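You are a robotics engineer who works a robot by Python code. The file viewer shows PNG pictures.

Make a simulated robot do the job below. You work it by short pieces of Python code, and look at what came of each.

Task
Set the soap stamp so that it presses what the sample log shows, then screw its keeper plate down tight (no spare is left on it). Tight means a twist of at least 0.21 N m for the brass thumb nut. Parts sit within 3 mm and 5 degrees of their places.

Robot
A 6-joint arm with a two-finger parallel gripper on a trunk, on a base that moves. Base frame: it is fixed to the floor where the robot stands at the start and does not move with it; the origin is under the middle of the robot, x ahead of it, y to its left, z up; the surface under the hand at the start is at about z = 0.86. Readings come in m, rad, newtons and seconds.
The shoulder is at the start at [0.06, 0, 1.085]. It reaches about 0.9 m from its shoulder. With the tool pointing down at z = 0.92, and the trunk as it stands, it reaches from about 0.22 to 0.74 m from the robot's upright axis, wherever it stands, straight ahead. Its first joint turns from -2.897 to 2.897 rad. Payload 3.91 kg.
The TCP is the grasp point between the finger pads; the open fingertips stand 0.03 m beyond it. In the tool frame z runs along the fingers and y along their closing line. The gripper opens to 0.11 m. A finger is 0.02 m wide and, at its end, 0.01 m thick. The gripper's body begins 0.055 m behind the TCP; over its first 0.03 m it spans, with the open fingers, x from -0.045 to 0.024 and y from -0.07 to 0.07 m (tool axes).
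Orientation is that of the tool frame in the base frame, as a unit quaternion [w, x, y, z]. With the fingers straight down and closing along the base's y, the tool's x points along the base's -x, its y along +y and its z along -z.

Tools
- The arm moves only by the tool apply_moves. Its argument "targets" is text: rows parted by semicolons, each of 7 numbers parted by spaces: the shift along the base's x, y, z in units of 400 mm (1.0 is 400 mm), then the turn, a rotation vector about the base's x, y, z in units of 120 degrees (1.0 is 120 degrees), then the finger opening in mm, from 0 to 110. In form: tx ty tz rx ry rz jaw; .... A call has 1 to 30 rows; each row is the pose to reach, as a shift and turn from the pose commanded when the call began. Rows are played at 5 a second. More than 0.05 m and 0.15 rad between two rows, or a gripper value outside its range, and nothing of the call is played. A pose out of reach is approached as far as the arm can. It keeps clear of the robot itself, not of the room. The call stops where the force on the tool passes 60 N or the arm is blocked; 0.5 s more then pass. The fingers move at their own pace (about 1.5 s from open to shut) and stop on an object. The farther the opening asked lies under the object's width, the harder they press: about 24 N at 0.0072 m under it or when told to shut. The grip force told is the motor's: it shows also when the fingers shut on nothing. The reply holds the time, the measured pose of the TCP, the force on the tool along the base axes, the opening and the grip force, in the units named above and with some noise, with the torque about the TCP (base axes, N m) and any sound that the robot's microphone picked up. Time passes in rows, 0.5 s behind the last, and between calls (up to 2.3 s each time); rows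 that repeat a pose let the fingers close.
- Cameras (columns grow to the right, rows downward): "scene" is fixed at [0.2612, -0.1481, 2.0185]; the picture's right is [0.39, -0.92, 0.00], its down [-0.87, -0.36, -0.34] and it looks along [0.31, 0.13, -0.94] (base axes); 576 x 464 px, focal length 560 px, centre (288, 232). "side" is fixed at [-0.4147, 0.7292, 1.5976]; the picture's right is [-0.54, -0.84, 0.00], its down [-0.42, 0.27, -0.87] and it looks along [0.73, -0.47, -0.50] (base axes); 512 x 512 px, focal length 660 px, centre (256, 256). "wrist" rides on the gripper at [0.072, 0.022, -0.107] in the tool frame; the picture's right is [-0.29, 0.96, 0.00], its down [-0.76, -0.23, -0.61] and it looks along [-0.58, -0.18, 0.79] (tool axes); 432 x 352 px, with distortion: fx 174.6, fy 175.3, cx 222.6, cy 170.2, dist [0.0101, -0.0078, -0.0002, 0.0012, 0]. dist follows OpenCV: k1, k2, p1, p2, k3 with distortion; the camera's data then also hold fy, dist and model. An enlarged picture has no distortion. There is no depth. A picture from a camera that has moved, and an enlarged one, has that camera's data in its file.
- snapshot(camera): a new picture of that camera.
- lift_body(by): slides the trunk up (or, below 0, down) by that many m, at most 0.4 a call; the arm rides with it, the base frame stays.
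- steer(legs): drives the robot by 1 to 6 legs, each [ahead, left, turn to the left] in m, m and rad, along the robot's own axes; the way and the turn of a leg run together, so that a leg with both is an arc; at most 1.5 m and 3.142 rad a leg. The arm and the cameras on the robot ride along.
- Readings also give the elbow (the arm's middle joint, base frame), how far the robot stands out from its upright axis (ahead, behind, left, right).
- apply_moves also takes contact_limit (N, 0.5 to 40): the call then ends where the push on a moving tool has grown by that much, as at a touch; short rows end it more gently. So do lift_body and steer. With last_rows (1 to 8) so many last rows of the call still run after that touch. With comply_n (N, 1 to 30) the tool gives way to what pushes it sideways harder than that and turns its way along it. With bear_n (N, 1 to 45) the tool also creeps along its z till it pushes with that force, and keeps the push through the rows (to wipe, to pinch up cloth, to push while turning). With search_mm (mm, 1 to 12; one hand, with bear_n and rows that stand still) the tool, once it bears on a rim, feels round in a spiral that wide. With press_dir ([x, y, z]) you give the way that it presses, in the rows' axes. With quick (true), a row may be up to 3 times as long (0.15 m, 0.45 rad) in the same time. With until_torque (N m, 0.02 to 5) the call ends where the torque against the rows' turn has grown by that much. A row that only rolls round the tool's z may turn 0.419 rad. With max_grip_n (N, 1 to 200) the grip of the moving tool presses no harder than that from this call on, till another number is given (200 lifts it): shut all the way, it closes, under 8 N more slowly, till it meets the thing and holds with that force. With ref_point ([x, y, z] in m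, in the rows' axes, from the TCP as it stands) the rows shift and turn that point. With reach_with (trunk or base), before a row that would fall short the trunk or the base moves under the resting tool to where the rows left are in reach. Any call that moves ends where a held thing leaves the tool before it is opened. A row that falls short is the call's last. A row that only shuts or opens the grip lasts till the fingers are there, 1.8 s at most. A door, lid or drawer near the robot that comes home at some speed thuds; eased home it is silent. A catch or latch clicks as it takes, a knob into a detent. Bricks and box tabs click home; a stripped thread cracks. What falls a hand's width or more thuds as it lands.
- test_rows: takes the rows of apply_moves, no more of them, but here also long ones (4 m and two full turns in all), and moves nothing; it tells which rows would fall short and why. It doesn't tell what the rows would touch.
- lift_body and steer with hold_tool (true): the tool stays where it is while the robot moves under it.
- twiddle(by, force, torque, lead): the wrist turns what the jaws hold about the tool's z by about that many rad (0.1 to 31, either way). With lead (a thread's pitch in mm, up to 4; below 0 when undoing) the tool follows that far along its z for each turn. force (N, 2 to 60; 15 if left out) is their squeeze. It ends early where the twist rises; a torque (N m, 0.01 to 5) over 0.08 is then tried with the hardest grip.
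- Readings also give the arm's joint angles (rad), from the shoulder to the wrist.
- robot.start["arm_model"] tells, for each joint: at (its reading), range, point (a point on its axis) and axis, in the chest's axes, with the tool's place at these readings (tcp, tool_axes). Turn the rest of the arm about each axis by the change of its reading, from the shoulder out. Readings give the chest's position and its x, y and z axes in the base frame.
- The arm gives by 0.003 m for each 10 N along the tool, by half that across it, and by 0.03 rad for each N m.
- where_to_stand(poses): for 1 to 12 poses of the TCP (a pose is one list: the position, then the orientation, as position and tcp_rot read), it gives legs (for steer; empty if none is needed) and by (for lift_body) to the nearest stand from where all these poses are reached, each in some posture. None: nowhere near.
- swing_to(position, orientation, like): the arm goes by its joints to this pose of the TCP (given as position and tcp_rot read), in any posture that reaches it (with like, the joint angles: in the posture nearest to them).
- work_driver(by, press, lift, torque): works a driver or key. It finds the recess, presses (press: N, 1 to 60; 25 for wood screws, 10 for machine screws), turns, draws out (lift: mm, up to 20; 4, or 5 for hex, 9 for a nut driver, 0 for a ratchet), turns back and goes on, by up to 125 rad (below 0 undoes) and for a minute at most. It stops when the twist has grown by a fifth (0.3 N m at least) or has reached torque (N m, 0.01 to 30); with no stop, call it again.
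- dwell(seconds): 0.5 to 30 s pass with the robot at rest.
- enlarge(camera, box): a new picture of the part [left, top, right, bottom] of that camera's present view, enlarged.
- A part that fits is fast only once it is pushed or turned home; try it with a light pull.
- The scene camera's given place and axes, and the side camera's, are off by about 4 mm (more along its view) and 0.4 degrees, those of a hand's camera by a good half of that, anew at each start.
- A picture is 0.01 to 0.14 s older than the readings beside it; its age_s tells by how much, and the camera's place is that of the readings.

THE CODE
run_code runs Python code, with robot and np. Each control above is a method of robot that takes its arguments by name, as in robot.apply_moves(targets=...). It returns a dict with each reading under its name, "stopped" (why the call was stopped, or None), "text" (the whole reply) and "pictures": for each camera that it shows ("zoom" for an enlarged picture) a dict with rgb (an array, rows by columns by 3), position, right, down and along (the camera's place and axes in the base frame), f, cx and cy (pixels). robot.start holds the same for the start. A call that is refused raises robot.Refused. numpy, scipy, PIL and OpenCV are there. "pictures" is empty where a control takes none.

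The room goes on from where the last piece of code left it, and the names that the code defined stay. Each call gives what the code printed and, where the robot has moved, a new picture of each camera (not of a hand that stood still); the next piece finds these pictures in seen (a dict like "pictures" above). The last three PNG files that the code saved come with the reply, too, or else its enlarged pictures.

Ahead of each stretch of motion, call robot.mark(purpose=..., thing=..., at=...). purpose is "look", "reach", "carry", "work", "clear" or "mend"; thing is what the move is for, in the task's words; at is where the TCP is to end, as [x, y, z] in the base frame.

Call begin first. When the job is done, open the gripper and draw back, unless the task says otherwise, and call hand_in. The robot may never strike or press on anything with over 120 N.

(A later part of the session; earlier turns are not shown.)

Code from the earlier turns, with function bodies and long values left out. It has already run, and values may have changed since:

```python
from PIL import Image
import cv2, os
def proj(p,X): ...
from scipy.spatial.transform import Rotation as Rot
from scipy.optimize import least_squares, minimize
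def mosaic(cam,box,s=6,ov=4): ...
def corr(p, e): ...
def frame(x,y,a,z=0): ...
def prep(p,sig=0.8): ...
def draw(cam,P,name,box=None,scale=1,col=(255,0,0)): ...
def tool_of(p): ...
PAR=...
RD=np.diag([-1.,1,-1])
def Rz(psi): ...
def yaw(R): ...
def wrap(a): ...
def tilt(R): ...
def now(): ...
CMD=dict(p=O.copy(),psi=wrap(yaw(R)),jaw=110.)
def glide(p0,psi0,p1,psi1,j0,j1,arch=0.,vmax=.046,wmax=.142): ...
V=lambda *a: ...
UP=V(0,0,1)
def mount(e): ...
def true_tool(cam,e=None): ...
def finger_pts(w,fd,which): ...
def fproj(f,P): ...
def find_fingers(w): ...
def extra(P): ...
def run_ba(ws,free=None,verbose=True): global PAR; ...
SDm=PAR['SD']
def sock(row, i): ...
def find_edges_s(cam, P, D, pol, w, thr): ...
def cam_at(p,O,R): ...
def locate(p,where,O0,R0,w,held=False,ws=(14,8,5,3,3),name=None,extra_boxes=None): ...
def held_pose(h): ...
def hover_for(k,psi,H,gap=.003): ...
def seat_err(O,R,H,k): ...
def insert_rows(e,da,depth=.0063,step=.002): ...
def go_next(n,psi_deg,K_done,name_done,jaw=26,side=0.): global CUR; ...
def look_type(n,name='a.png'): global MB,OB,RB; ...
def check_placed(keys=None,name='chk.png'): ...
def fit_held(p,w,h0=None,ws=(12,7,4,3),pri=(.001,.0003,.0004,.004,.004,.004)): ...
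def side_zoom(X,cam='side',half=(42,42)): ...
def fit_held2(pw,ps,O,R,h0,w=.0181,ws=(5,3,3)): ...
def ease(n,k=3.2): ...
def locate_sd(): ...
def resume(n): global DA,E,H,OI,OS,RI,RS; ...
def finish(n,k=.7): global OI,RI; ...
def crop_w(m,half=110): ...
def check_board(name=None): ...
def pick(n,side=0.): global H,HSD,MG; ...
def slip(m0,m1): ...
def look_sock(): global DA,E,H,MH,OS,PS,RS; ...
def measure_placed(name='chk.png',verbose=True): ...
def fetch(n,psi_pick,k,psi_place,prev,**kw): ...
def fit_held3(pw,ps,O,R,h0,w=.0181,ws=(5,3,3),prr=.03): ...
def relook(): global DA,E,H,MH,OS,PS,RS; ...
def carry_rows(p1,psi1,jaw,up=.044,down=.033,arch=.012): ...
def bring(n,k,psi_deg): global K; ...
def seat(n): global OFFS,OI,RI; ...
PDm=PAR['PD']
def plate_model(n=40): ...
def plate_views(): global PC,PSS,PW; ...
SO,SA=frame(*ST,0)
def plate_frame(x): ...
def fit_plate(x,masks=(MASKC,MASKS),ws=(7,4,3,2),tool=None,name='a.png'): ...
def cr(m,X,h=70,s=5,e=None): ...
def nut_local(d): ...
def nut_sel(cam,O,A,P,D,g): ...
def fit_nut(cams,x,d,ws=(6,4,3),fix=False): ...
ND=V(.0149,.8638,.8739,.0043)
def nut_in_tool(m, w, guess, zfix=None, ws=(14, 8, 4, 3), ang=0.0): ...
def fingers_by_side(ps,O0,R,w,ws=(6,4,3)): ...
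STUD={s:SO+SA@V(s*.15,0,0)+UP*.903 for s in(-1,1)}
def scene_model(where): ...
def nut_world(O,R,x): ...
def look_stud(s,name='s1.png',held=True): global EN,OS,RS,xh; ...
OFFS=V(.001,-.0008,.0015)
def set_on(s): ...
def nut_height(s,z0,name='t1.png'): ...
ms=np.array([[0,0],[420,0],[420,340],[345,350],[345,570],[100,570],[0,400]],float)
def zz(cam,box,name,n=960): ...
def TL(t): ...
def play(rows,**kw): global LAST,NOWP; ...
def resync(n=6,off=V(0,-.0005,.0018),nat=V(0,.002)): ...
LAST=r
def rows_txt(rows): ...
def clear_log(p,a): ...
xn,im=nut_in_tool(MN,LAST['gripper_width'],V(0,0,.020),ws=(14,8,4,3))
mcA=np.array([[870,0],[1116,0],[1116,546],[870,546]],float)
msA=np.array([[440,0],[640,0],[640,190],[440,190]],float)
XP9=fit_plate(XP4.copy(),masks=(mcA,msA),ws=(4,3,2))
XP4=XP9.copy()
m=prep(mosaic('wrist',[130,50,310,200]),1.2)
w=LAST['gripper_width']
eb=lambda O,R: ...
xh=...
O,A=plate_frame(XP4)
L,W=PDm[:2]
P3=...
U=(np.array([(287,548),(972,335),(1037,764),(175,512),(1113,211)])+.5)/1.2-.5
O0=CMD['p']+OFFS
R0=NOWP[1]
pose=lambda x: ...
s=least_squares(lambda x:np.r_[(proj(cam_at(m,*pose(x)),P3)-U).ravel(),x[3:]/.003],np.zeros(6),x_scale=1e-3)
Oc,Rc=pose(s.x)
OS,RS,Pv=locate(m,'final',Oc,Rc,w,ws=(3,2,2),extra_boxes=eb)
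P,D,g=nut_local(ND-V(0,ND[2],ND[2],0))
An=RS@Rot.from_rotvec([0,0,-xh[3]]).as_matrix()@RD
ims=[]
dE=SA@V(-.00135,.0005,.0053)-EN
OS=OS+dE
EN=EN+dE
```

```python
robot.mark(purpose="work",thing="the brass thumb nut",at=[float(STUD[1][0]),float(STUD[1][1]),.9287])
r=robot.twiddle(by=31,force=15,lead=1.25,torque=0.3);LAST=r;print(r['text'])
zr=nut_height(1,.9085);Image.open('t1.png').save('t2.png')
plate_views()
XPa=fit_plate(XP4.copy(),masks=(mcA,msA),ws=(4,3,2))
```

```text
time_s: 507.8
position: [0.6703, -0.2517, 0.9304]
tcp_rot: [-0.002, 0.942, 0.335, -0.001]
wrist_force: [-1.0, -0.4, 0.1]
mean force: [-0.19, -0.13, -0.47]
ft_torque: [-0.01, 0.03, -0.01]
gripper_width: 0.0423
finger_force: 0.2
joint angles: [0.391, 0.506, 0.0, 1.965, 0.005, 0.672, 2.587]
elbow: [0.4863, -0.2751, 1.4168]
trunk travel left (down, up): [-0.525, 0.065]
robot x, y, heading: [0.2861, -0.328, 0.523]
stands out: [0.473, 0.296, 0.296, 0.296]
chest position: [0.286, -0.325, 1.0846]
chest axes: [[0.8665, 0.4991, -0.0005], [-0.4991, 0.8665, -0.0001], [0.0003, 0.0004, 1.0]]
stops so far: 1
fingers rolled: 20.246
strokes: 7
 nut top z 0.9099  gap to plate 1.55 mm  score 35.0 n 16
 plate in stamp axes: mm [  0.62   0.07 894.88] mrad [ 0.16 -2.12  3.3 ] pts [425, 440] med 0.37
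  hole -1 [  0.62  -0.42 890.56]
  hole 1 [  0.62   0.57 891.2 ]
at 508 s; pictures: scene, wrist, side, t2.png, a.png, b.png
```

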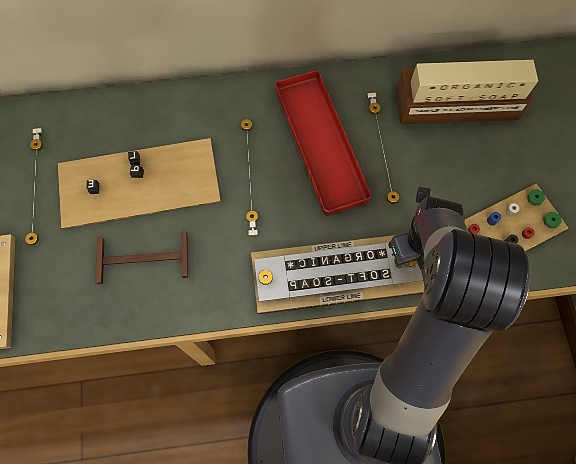

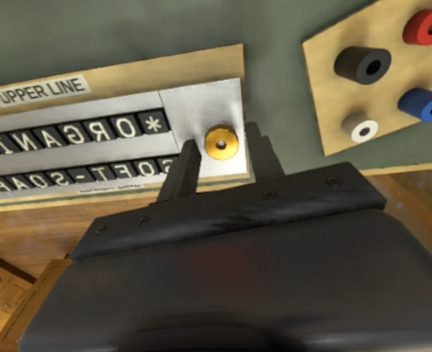

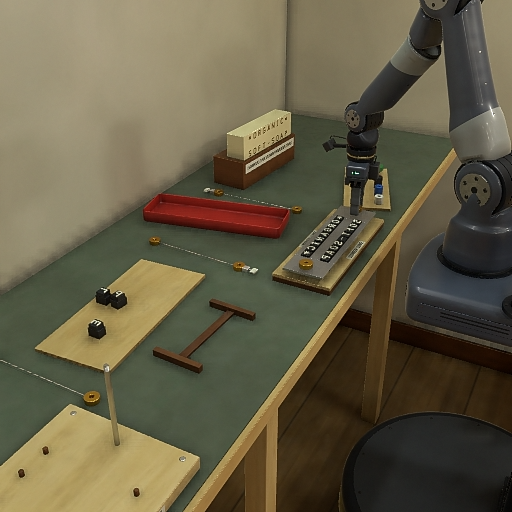

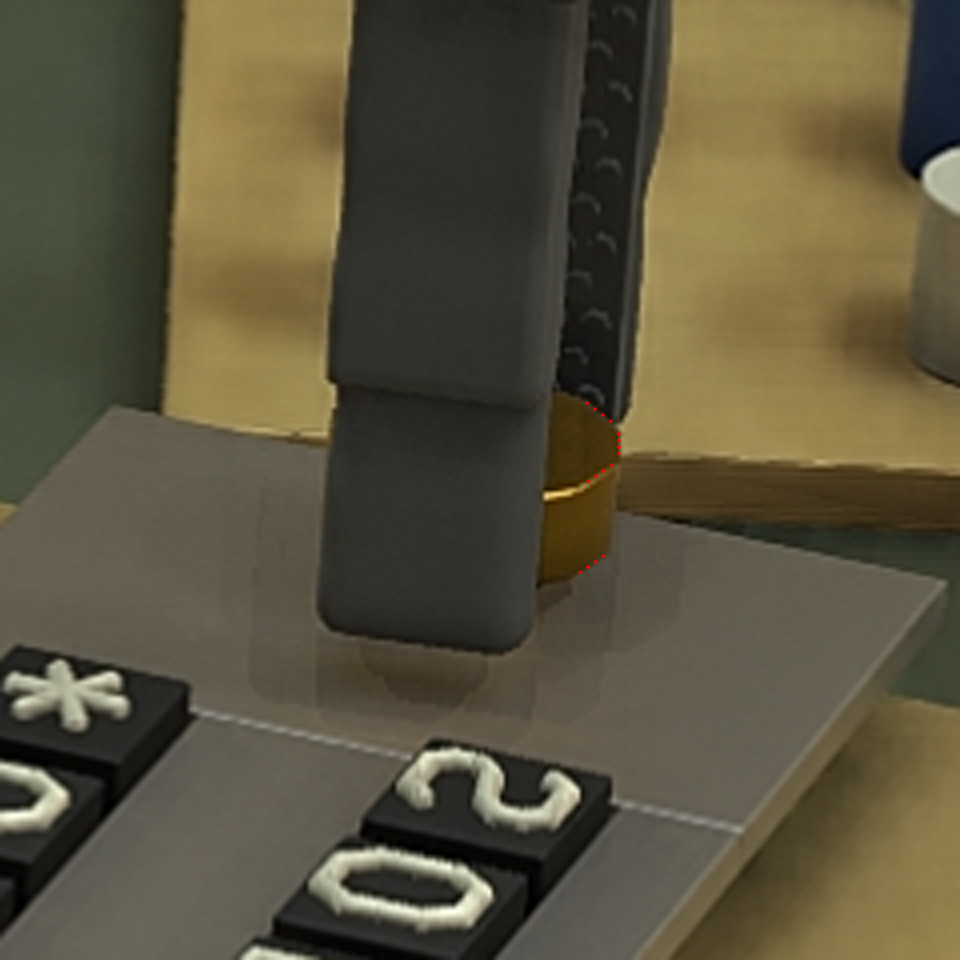

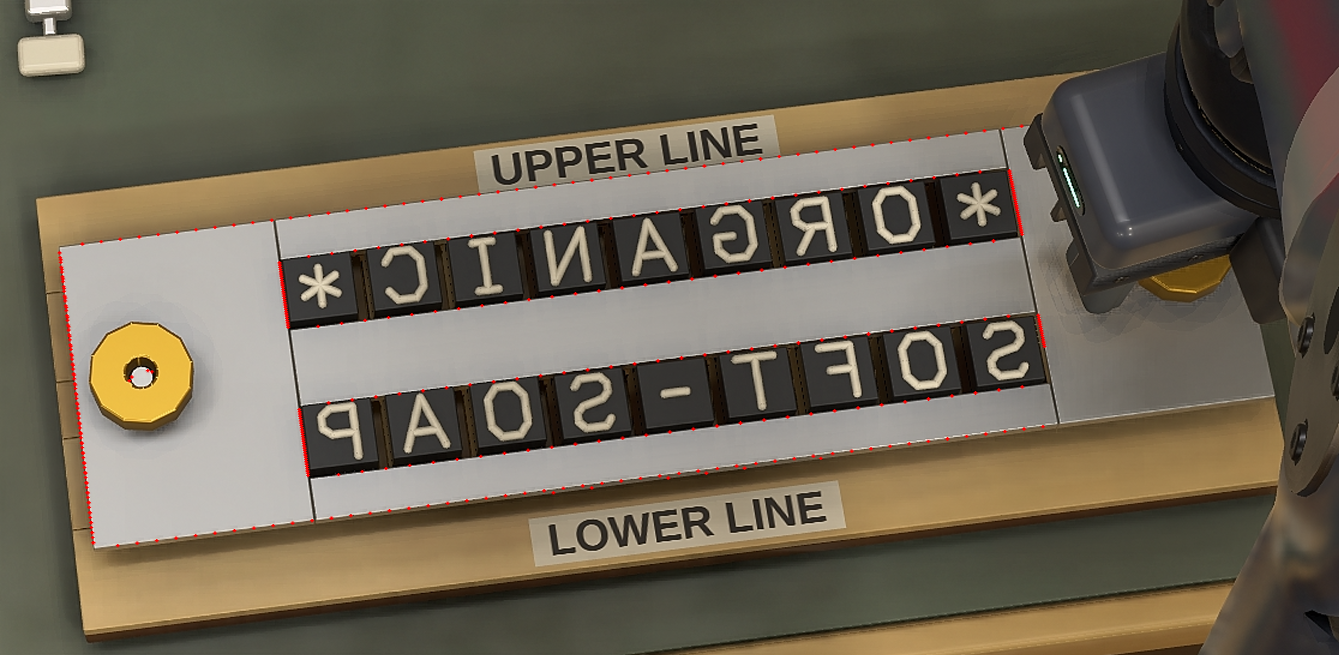

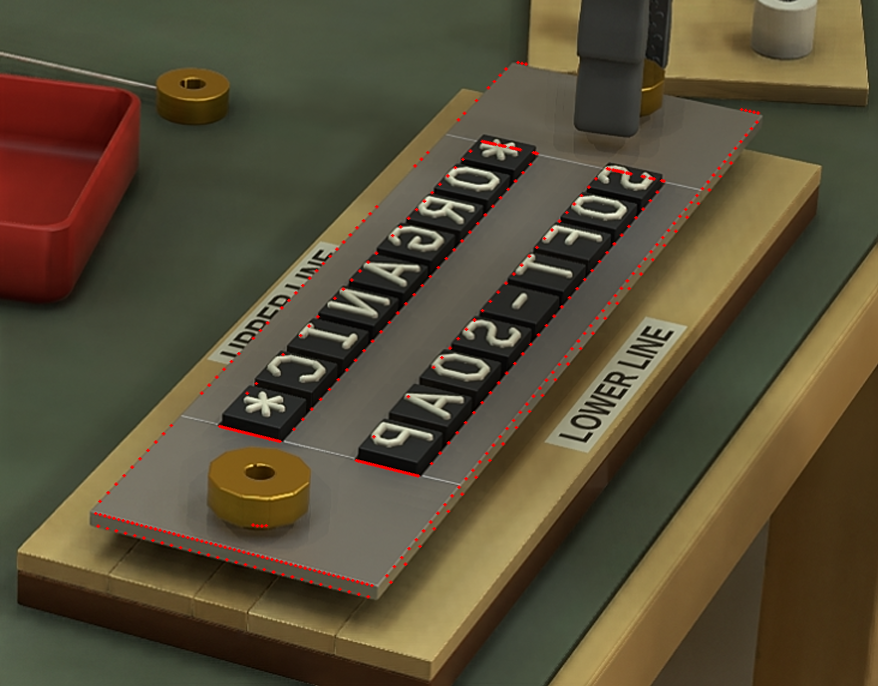

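```python
r=robot.twiddle(by=13,force=15,lead=1.25,torque=0.3);LAST=r;print(r['text'])
zr=nut_height(1,.9075);Image.open('t1.png').save('t2.png')
plate_views()
XPa=fit_plate(XP4.copy(),masks=(mcA,msA),ws=(4,3,2))
```

```text
time_s: 560.7
position: [0.6702, -0.2497, 0.9275]
tcp_rot: [-0.001, -0.023, 1.0, 0.0]
wrist_force: [0.3, 0.2, 0.4]
mean force: [-0.35, -0.12, 0.4]
ft_torque: [-0.01, 0.04, -0.01]
gripper_width: 0.0424
finger_force: 0.1
joint angles: [0.386, 0.513, 0.0, 1.963, 0.0, 0.668, 0.091]
elbow: [0.4864, -0.2761, 1.4186]
trunk travel left (down, up): [-0.525, 0.065]
robot x, y, heading: [0.2861, -0.328, 0.523]
stands out: [0.43, 0.296, 0.296, 0.296]
chest position: [0.2861, -0.325, 1.0846]
chest axes: [[0.8665, 0.4991, -0.0005], [-0.4991, 0.8665, -0.0001], [0.0003, 0.0004, 1.0]]
stops so far: 1
fingers rolled: 10.018
strokes: 6
stopped: the twist at the wrist rose to the torque asked for
 nut top z 0.9081  gap to plate -0.25 mm  score 32.2 n 70
 plate in stamp axes: mm [  0.69   0.11 895.12] mrad [-3.57  1.89  2.9 ] pts [425, 442] med 0.35
  hole -1 [  0.68  -0.34 891.41]
  hole 1 [  0.68   0.53 890.84]
at 561 s; pictures: scene, wrist, side, t2.png, a.png, b.png
```

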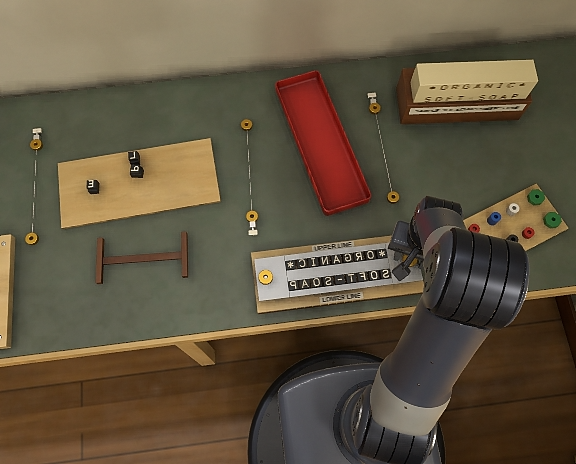

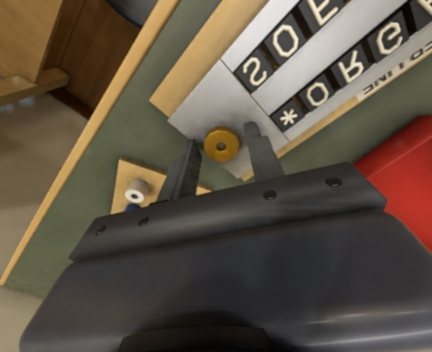

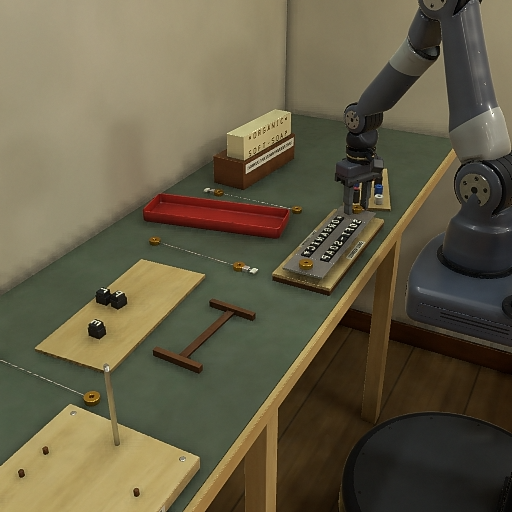

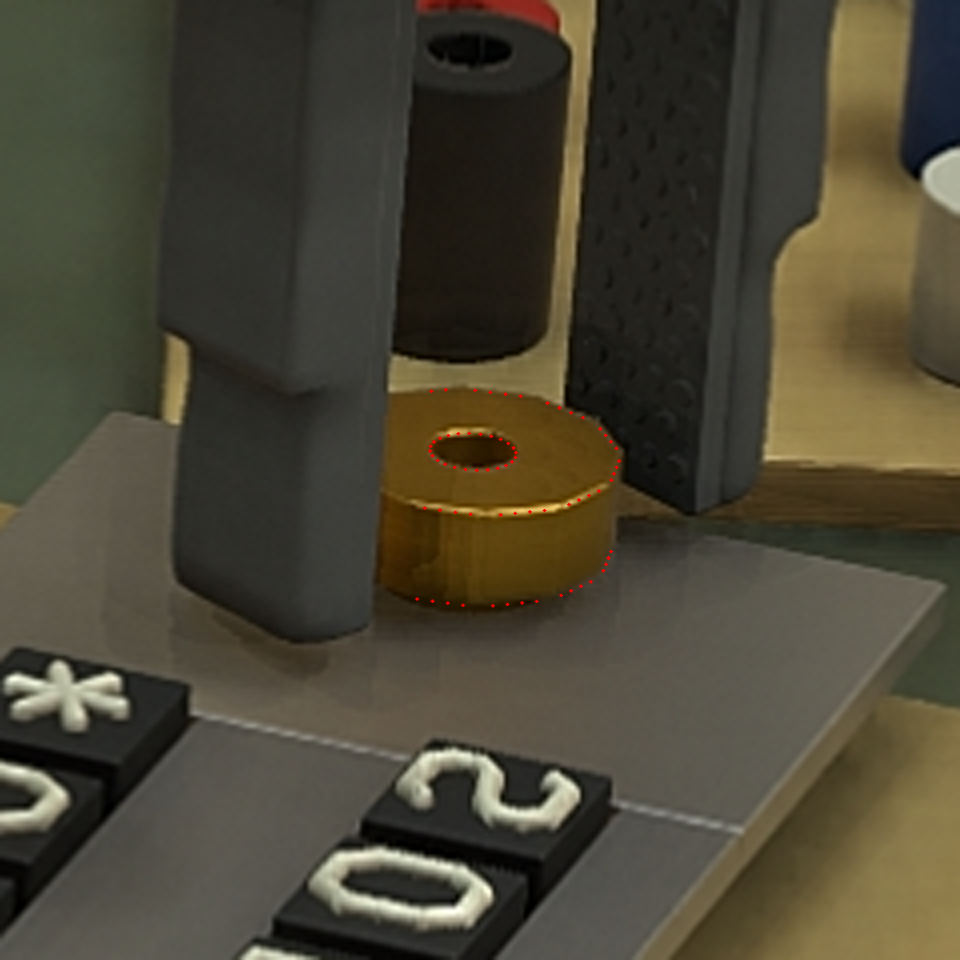

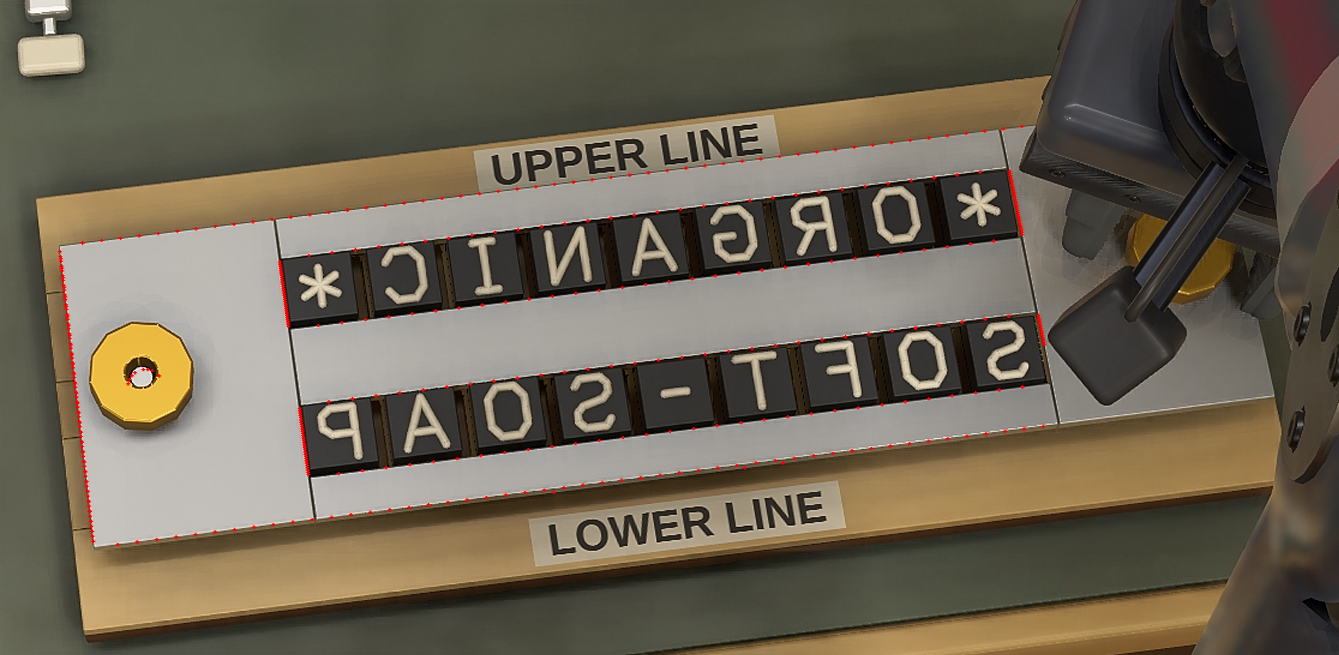

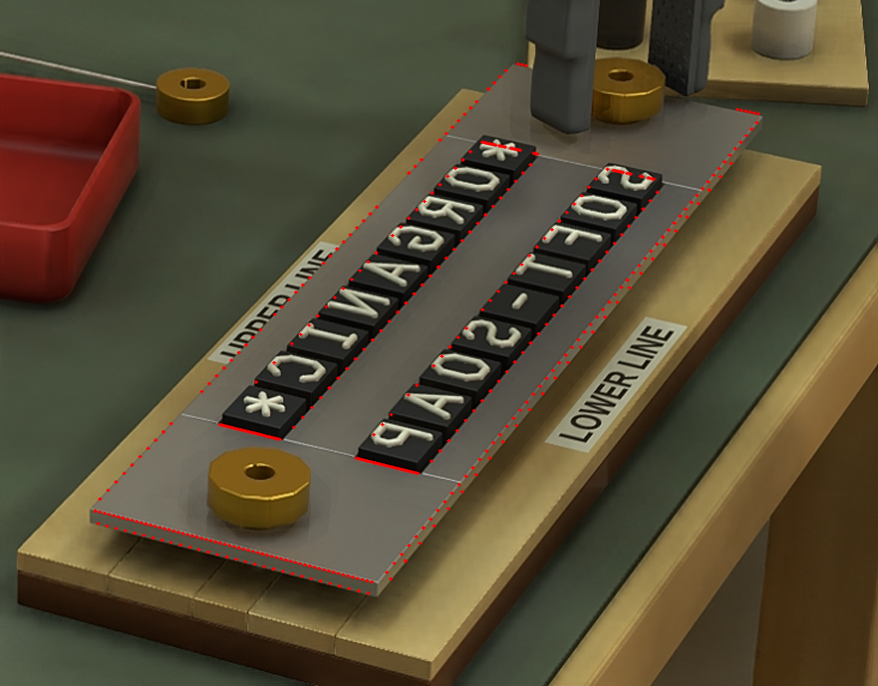

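```python
zl=nut_height(-1,.9085)
# flats of the left nut from the scene camera
cam=corr(prep(mosaic('scene',[250,262,280,292])),PAR['EC']);P,D,g=nut_local(ND-V(0,ND[2],ND[2],0));sc_=[]
for a in np.radians(np.arange(0,30,1.)):
    On,A=frame(*STUD[-1][:2],a,zl);X,sil,inn=nut_sel(cam,On,A,P,D,g);v=sil
    uv=proj(cam,X[v]);t=proj(cam,X[v]+D[v]@A.T*.01)-uv;t/=np.linalg.norm(t,axis=1)[:,None];n=np.stack([-t[:,1],t[:,0]],1)
    f=lambda q:cv2.remap(cam['g'],q[:,:1].astype(np.float32),q[:,1:].astype(np.float32),cv2.INTER_LINEAR)[:,0]
    sc_.append(np.linalg.norm(f(uv+n*.7)-f(uv-n*.7),axis=1).mean())
af=int(np.argmax(sc_));print('flat angle',af,np.round(sc_))
resync()
p0=CMD['p'].copy();ps0=CMD['psi'];ps1=np.radians(af+(90 if af<15 else 60));Hl=V(*STUD[-1][:2],.946)-OFFS
rows=[(p0+UP*.007,ps0,42),(p0+UP*.02,ps0,42)]+glide(p0+UP*.02,ps0,Hl,ps1,42,42,arch=.012,vmax=.04)
for p,a,j in rows:print(np.round(SA.T@(p-SO),4),round(np.degrees(a)),j)
t=robot.test_rows(targets=rows_txt(rows+[(Hl-UP*.018,ps1,42)]));print(t['text'])
if 'every row is in reach' in t['text']:
    robot.mark(purpose="reach",thing="the brass thumb nut",at=[float(STUD[-1][0]),float(STUD[-1][1]),.929])
    r=play(rows)
    MN=prep(mosaic('wrist',[160,70,296,185]),1.2)
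    x1,im=nut_in_tool(MN,LAST['gripper_width'],V(0,0,.947-zl),ws=(20,12,6,4,3));Image.fromarray(im).save('t2.png')
```

```text
nut top z 0.9095  gap to plate 1.15 mm  score 33.0 n 96
flat angle 20 [63. 62. 63. 64. 66. 65. 65. 63. 61. 62. 61. 62. 62. 63. 63. 64. 64. 65. 66. 66. 66. 66. 65. 64. 64. 64. 63. 62. 63. 62.]
resync {'p': array([ 0.6702, -0.2501,  0.9261]), 'psi': np.float64(0.047495187032558395), 'jaw': 42.4, 'tl': array([-0.0004,  0.0029])} 2.7212737641500726
[ 0.1493 -0.0002  0.9331] 3 42
[ 0.1493 -0.0002  0.9461] 3 42
[ 0.1369 -0.0002  0.9509] 6 42
[ 0.1121 -0.0002  0.9538] 12 42
[ 0.0811 -0.0002  0.9558] 20 42
[ 0.0502 -0.0003  0.9569] 28 42
[ 0.0192 -0.0003  0.9573] 36 42
[-0.0118 -0.0003  0.9572] 44 42
[-0.0428 -0.0004  0.9566] 52 42
[-0.0737 -0.0004  0.9554] 60 42
[-0.1047 -0.0004  0.9534] 68 42
[-0.1299 -0.0004  0.9508] 75 42
[-0.1454 -0.0005  0.9478] 79 42
[-0.1512 -0.0005  0.9445] 80 42
every row is in reach
t 564.5 stop None n 14 | pos [0.5186 0.0096 0.9474] err mm [-1.17 -0.44  2.87] read [ 1.8 -0.1  0.4] yaw err 0.16 tilt [-1.1  4.8] F [0.0, -0.4, -0.6] w 0.0424 0.1 j7 -0.37
["joints allow a turn about the tool's z of: [3.316, -2.618]", 'stops so far: 1']
 nut top in tool mm [-0.09 -0.92 37.58] turn -1.0 pts 67 med 0.15
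at 565 s; pictures: scene, wrist, side, t1.png, t2.png
```

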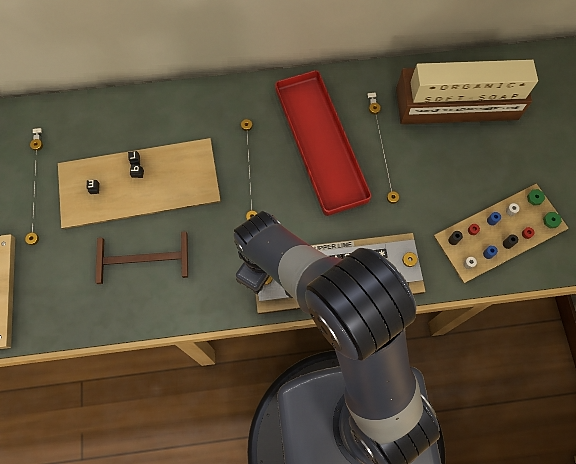

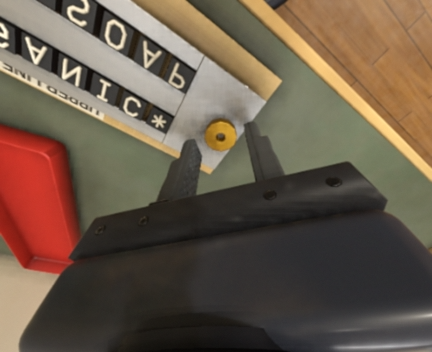

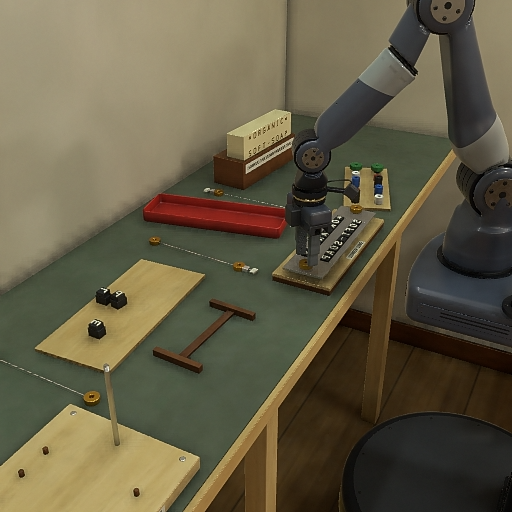

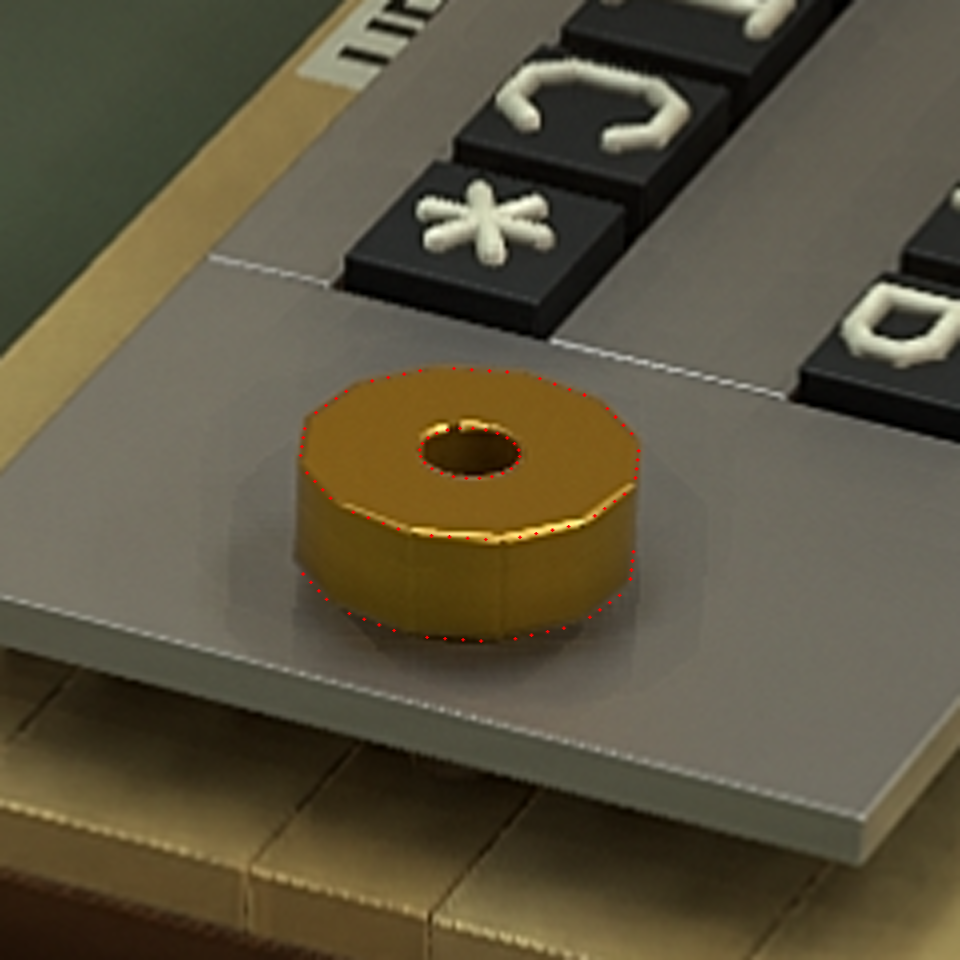

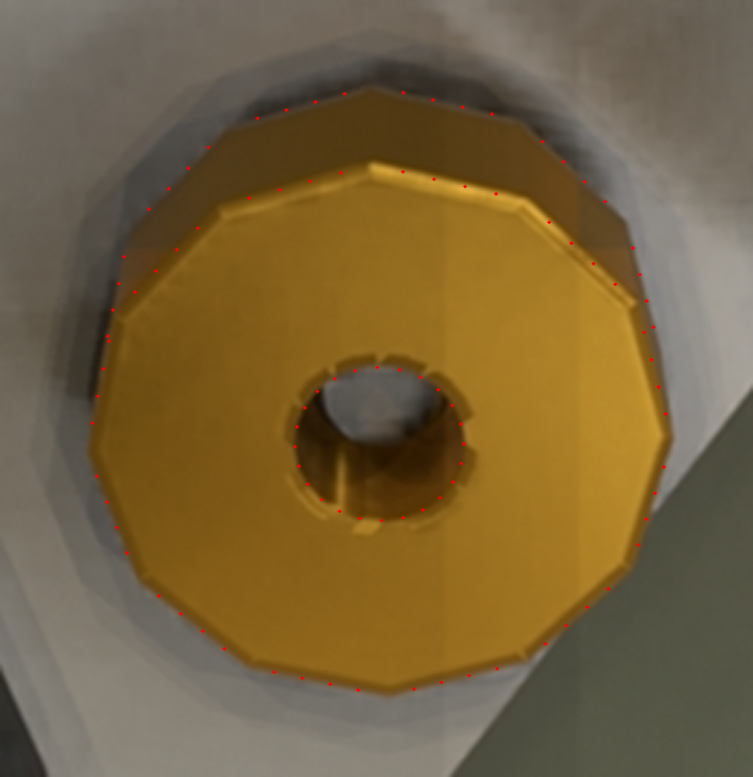

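```python
ps=CMD['psi'];dxy=Rz(ps)@V(x1[0],x1[1],0);p0=CMD['p'].copy();dz=x1[2]-.0197;g=p0+dxy-UP*dz
r=play([(p0+dxy-UP*.008,ps,41),(g+UP*.003,ps,38),(g,ps,37)])
MN=prep(mosaic('wrist',[160,70,296,185]),1.2)
x2,im=nut_in_tool(MN,LAST['gripper_width'],V(0,0,.020),ws=(14,8,4,3))
if np.hypot(*x2[:2])<.0012 and x2[2]>.0185:
    robot.mark(purpose="work",thing="the brass thumb nut",at=[float(STUD[-1][0]),float(STUD[-1][1]),.9283])
    r=robot.twiddle(by=9,force=15,lead=1.25,torque=0.3);LAST=r;print(r['text'])
    zl=nut_height(-1,.9075);Image.open('t1.png').save('t2.png');zr=nut_height(1,.9075)
    plate_views()
    mcB=np.array([[0,0],[330,0],[800,230],[900,546],[0,546]],float)
    XPb=fit_plate(XP4.copy(),masks=(mcB,ms),ws=(4,3,2))
```

```text
t 565.4 stop None n 3 | pos [0.5198 0.0093 0.9288] err mm [-0.91 -0.61  2.19] read [ 1.4 -0.2  1.3] yaw err 0.08 tilt [-3.8  4. ] F [0.7, -0.1, -0.9] w 0.0368 0.3 j7 -0.372
["joints allow a turn about the tool's z of: [3.316, -2.618]", 'stops so far: 1']
 nut top in tool mm [-0.13  0.09 19.49] turn -0.4 pts 72 med 0.16
time_s: 597.0
position: [0.5217, 0.0094, 0.9305]
tcp_rot: [0.003, 0.609, 0.793, -0.004]
wrist_force: [0.0, 0.6, -0.3]
mean force: [0.32, 0.31, -0.16]
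ft_torque: [0.0, -0.01, 0.05]
gripper_width: 0.0455
finger_force: 0.1
joint angles: [-0.508, 0.548, 0.0, 1.894, -0.007, 0.707, 2.347]
elbow: [0.4201, -0.1574, 1.411]
trunk travel left (down, up): [-0.525, 0.065]
robot x, y, heading: [0.2861, -0.328, 0.523]
stands out: [0.436, 0.296, 0.296, 0.296]
chest position: [0.2858, -0.3252, 1.0847]
chest axes: [[0.8665, 0.4991, -0.0005], [-0.4991, 0.8665, -0.0009], [0.0, 0.001, 1.0]]
stops so far: 1
fingers rolled: 9.006
strokes: 4
 nut top z 0.9091  gap to plate 0.75 mm  score 28.0 n 76
 nut top z 0.9083  gap to plate -0.05 mm  score 33.9 n 60
 plate in stamp axes: mm [  0.68   0.45 894.63] mrad [-4.25  1.3  -0.23] pts [144, 240] med 0.35
  hole -1 [  0.68   0.47 890.82]
  hole 1 [  0.68   0.4  890.43]
at 597 s; pictures: scene, wrist, side, t1.png, a.png, b.png
```

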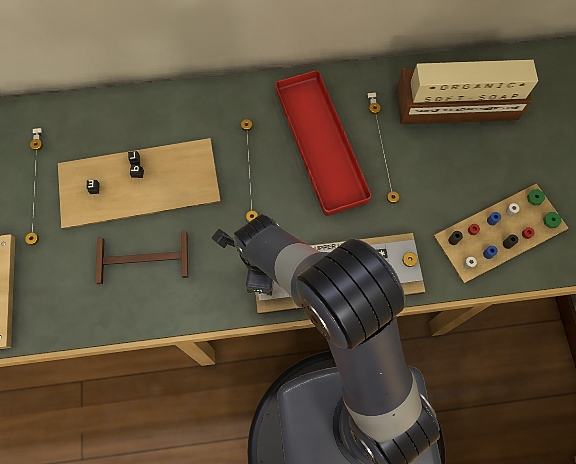

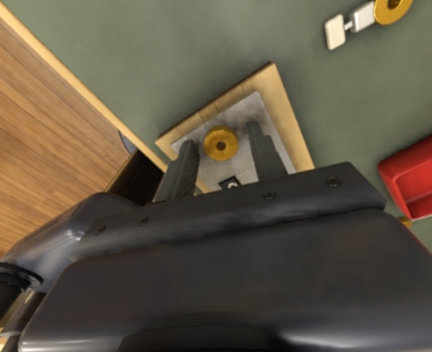

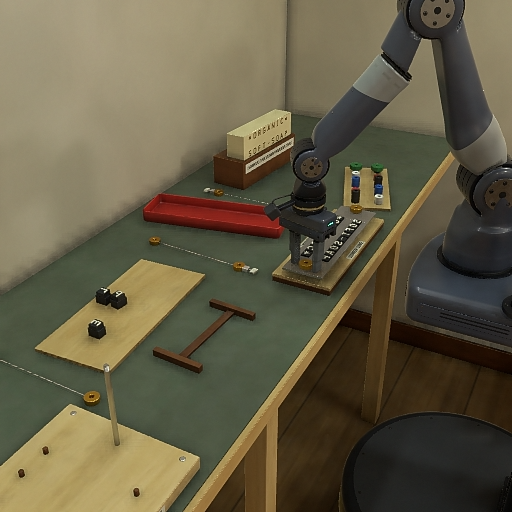

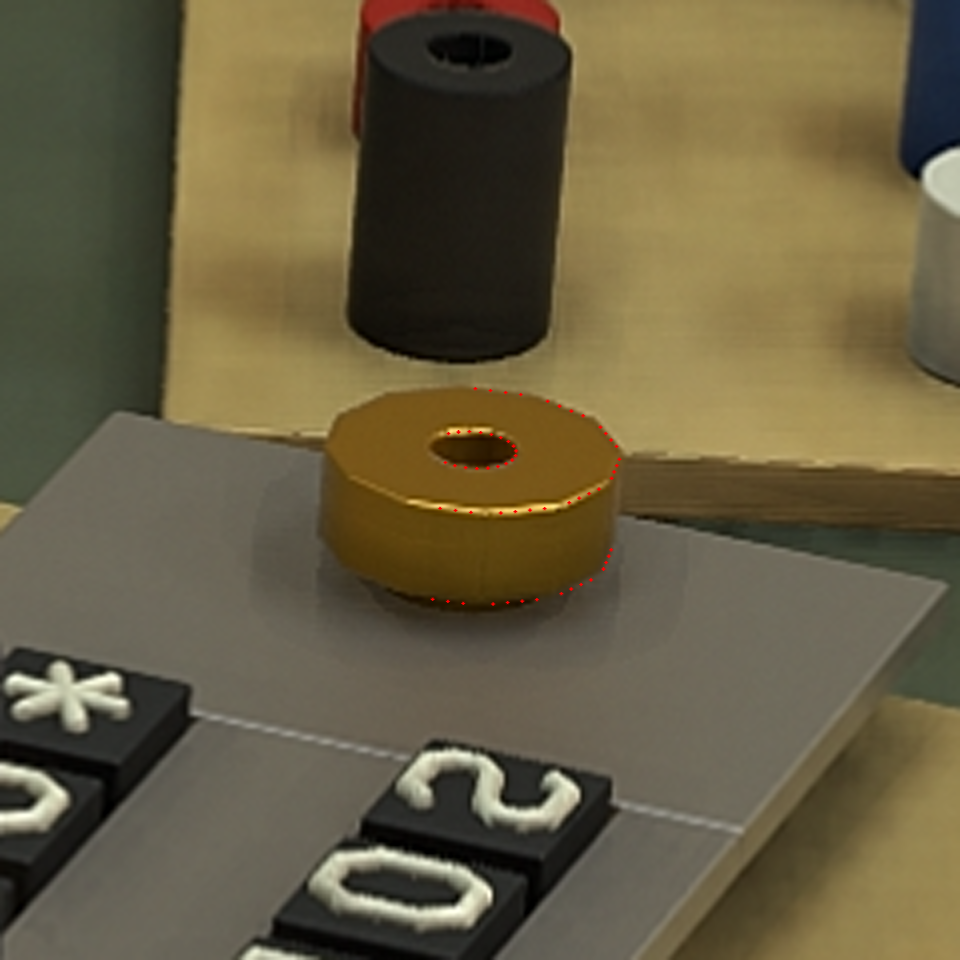

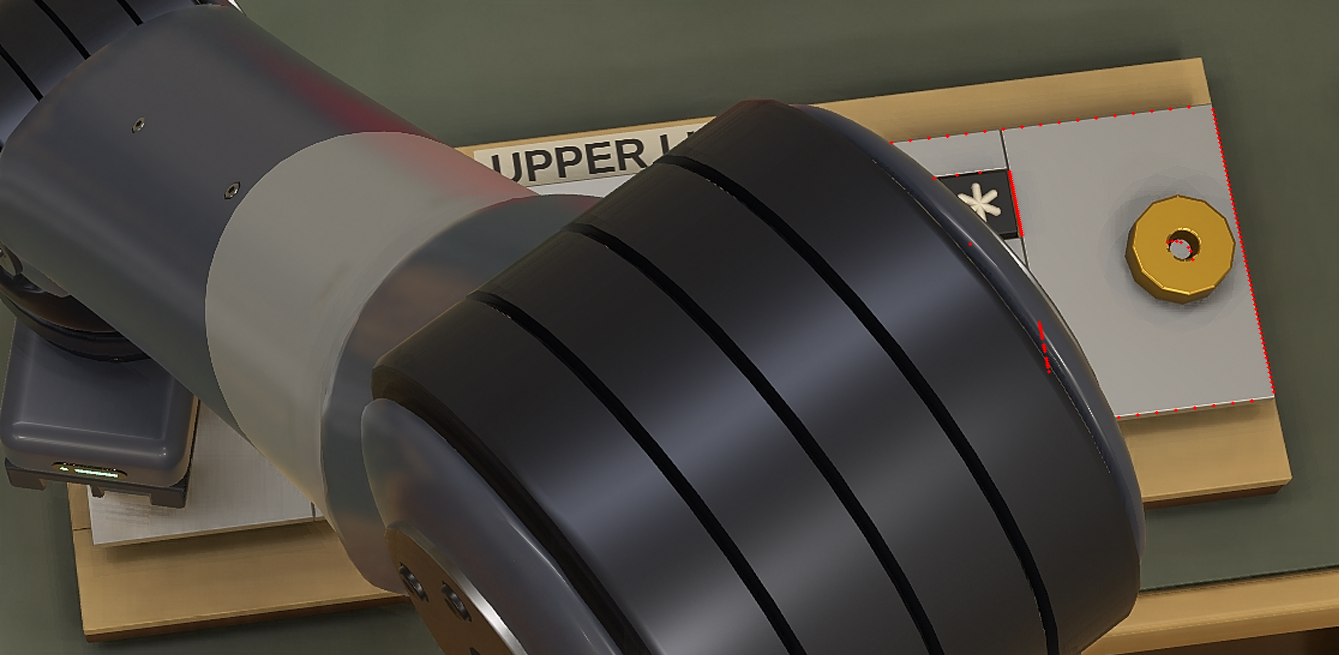

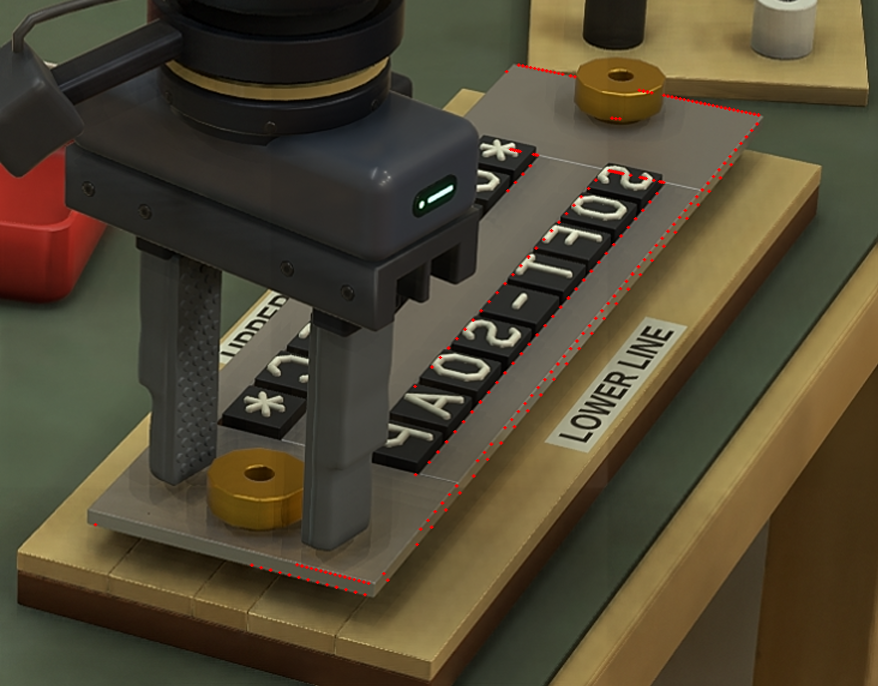

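```python
zl=nut_height(-1,.9075)
MN=prep(mosaic('wrist',[160,70,296,185]),1.2)
best=None
for a0 in np.radians([-10,0,10]):
    x2,im=nut_in_tool(MN,LAST['gripper_width'],V(0,0,.021),ws=(14,8,4,3),ang=a0)
Image.fromarray(MN['rgb']).save('t2.png')
pw=robot.snapshot(camera='wrist')['pictures']['wrist'];O,R=tool_of(pw);print(O,np.degrees(yaw(R)),tilt(R)*1000)
```

```text
nut top z 0.9089  gap to plate 0.55 mm  score 27.9 n 77
 nut top in tool mm [ 0.52 -0.15 20.3 ] turn -6.4 pts 70 med 0.17
 nut top in tool mm [ 0.51 -0.16 20.31] turn -6.2 pts 70 med 0.20
 nut top in tool mm [ 0.95 -0.02 19.48] turn 21.8 pts 72 med 0.25
[0.5206 0.0088 0.9291] -75.06818508270948 [-8.6713 -2.4085]
at 597 s; pictures: t1.png, t2.png
```

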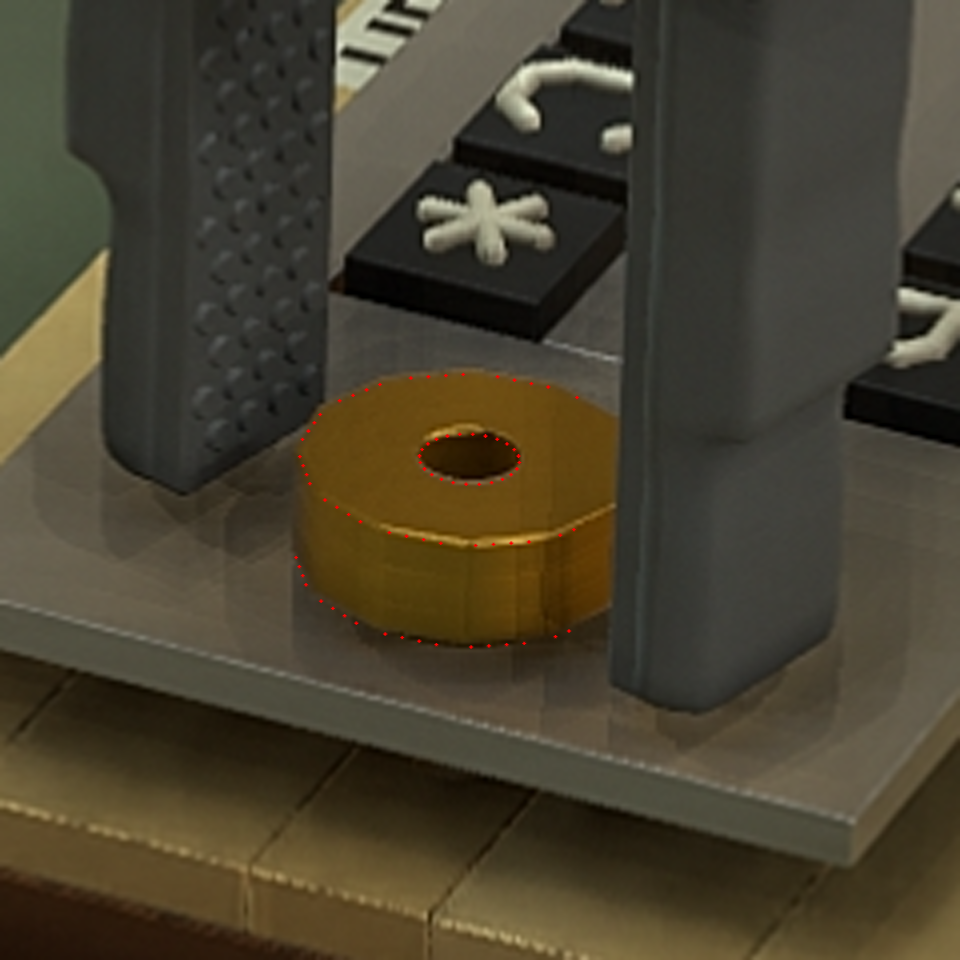

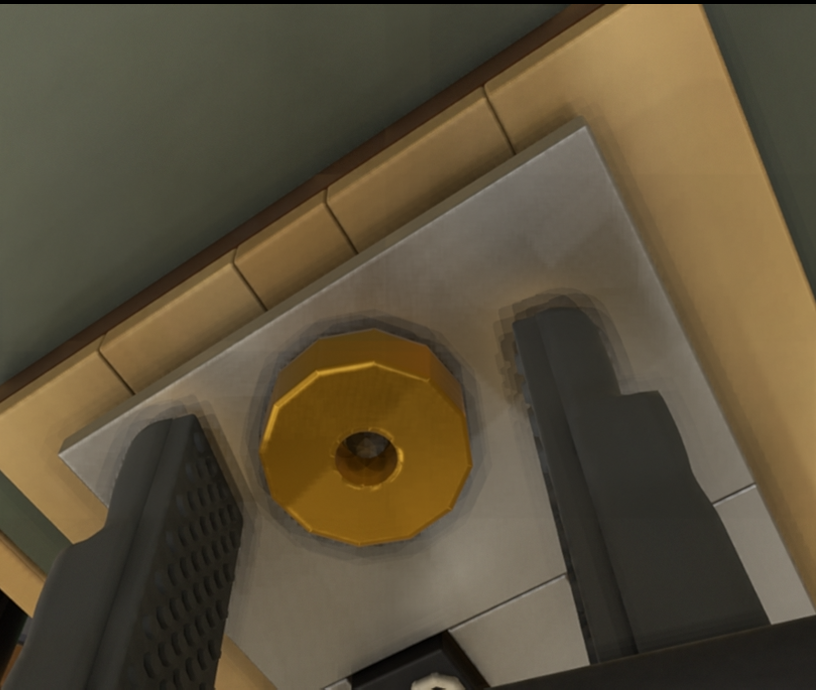

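```python
x2,im=nut_in_tool(MN,LAST['gripper_width'],V(0,0,.021),ws=(14,8,4,3),ang=np.radians(-6))
O,R=resync(nat=V(-.002,.003))
p0=CMD['p'].copy();ps0=CMD['psi'];ps1=ps0+x2[3]+np.radians(150);p1=p0+R@V(x2[0],x2[1],x2[2]-.0193)
R0=TL(CMD['tl'])@Rz(ps0);A_=np.r_[ps0+.13,np.linspace(ps0+.13,ps1,8)[1:]]
def mk(p,a,j):return "%.6f %.6f %.6f %.6f %.6f %.6f %.2f"%(*((p-p0)/.4),*(Rot.from_matrix(Rz(a)@R0.T).as_rotvec()/np.radians(120)),j)
txt='; '.join([mk(p1,a,40) for a in A_]+[mk(p1,ps1,15)])
robot.mark(purpose="work",thing="the brass thumb nut",at=[float(STUD[-1][0]),float(STUD[-1][1]),.9283])
r=robot.apply_moves(targets=txt);LAST=r;CMD.update(p=p1,psi=ps1,jaw=15,tl=np.zeros(2));print(r['text'])
MN=prep(mosaic('wrist',[160,70,296,185]),1.2)
x3,im=nut_in_tool(MN,LAST['gripper_width'],V(0,0,.020),ws=(14,8,4,3));Image.fromarray(im).save('t2.png')
```

```text
nut top in tool mm [ 0.51 -0.16 20.32] turn -6.4 pts 70 med 0.19
resync {'p': array([0.5206, 0.0093, 0.9273]), 'psi': np.float64(-1.3101869931897712), 'jaw': 45.5, 'tl': array([-0.0067, -0.0054])} -75.06818508270942
time_s: 599.5
position: [0.5224, 0.0096, 0.9292]
tcp_rot: [0.001, -0.561, 0.828, -0.003]
wrist_force: [-0.7, 0.2, 0.1]
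ft_torque: [-0.03, 0.01, 0.03]
gripper_width: 0.0284
finger_force: 23.5
joint angles: [-0.51, 0.548, 0.0, 1.899, -0.01, 0.695, -0.15]
elbow: [0.4215, -0.1544, 1.4125]
joints allow a turn about the tool's z of: [3.142, -2.793]
trunk travel left (down, up): [-0.525, 0.065]
robot x, y, heading: [0.2861, -0.328, 0.523]
stands out: [0.43, 0.296, 0.296, 0.296]
chest position: [0.2858, -0.3252, 1.0847]
chest axes: [[0.8665, 0.4991, -0.0005], [-0.4991, 0.8665, -0.0009], [0.0, 0.001, 1.0]]
stops so far: 1
 nut top in tool mm [-0.03  0.15 18.8 ] turn 0.0 pts 56 med 0.10
at 600 s; pictures: scene, wrist, side, t2.png
```

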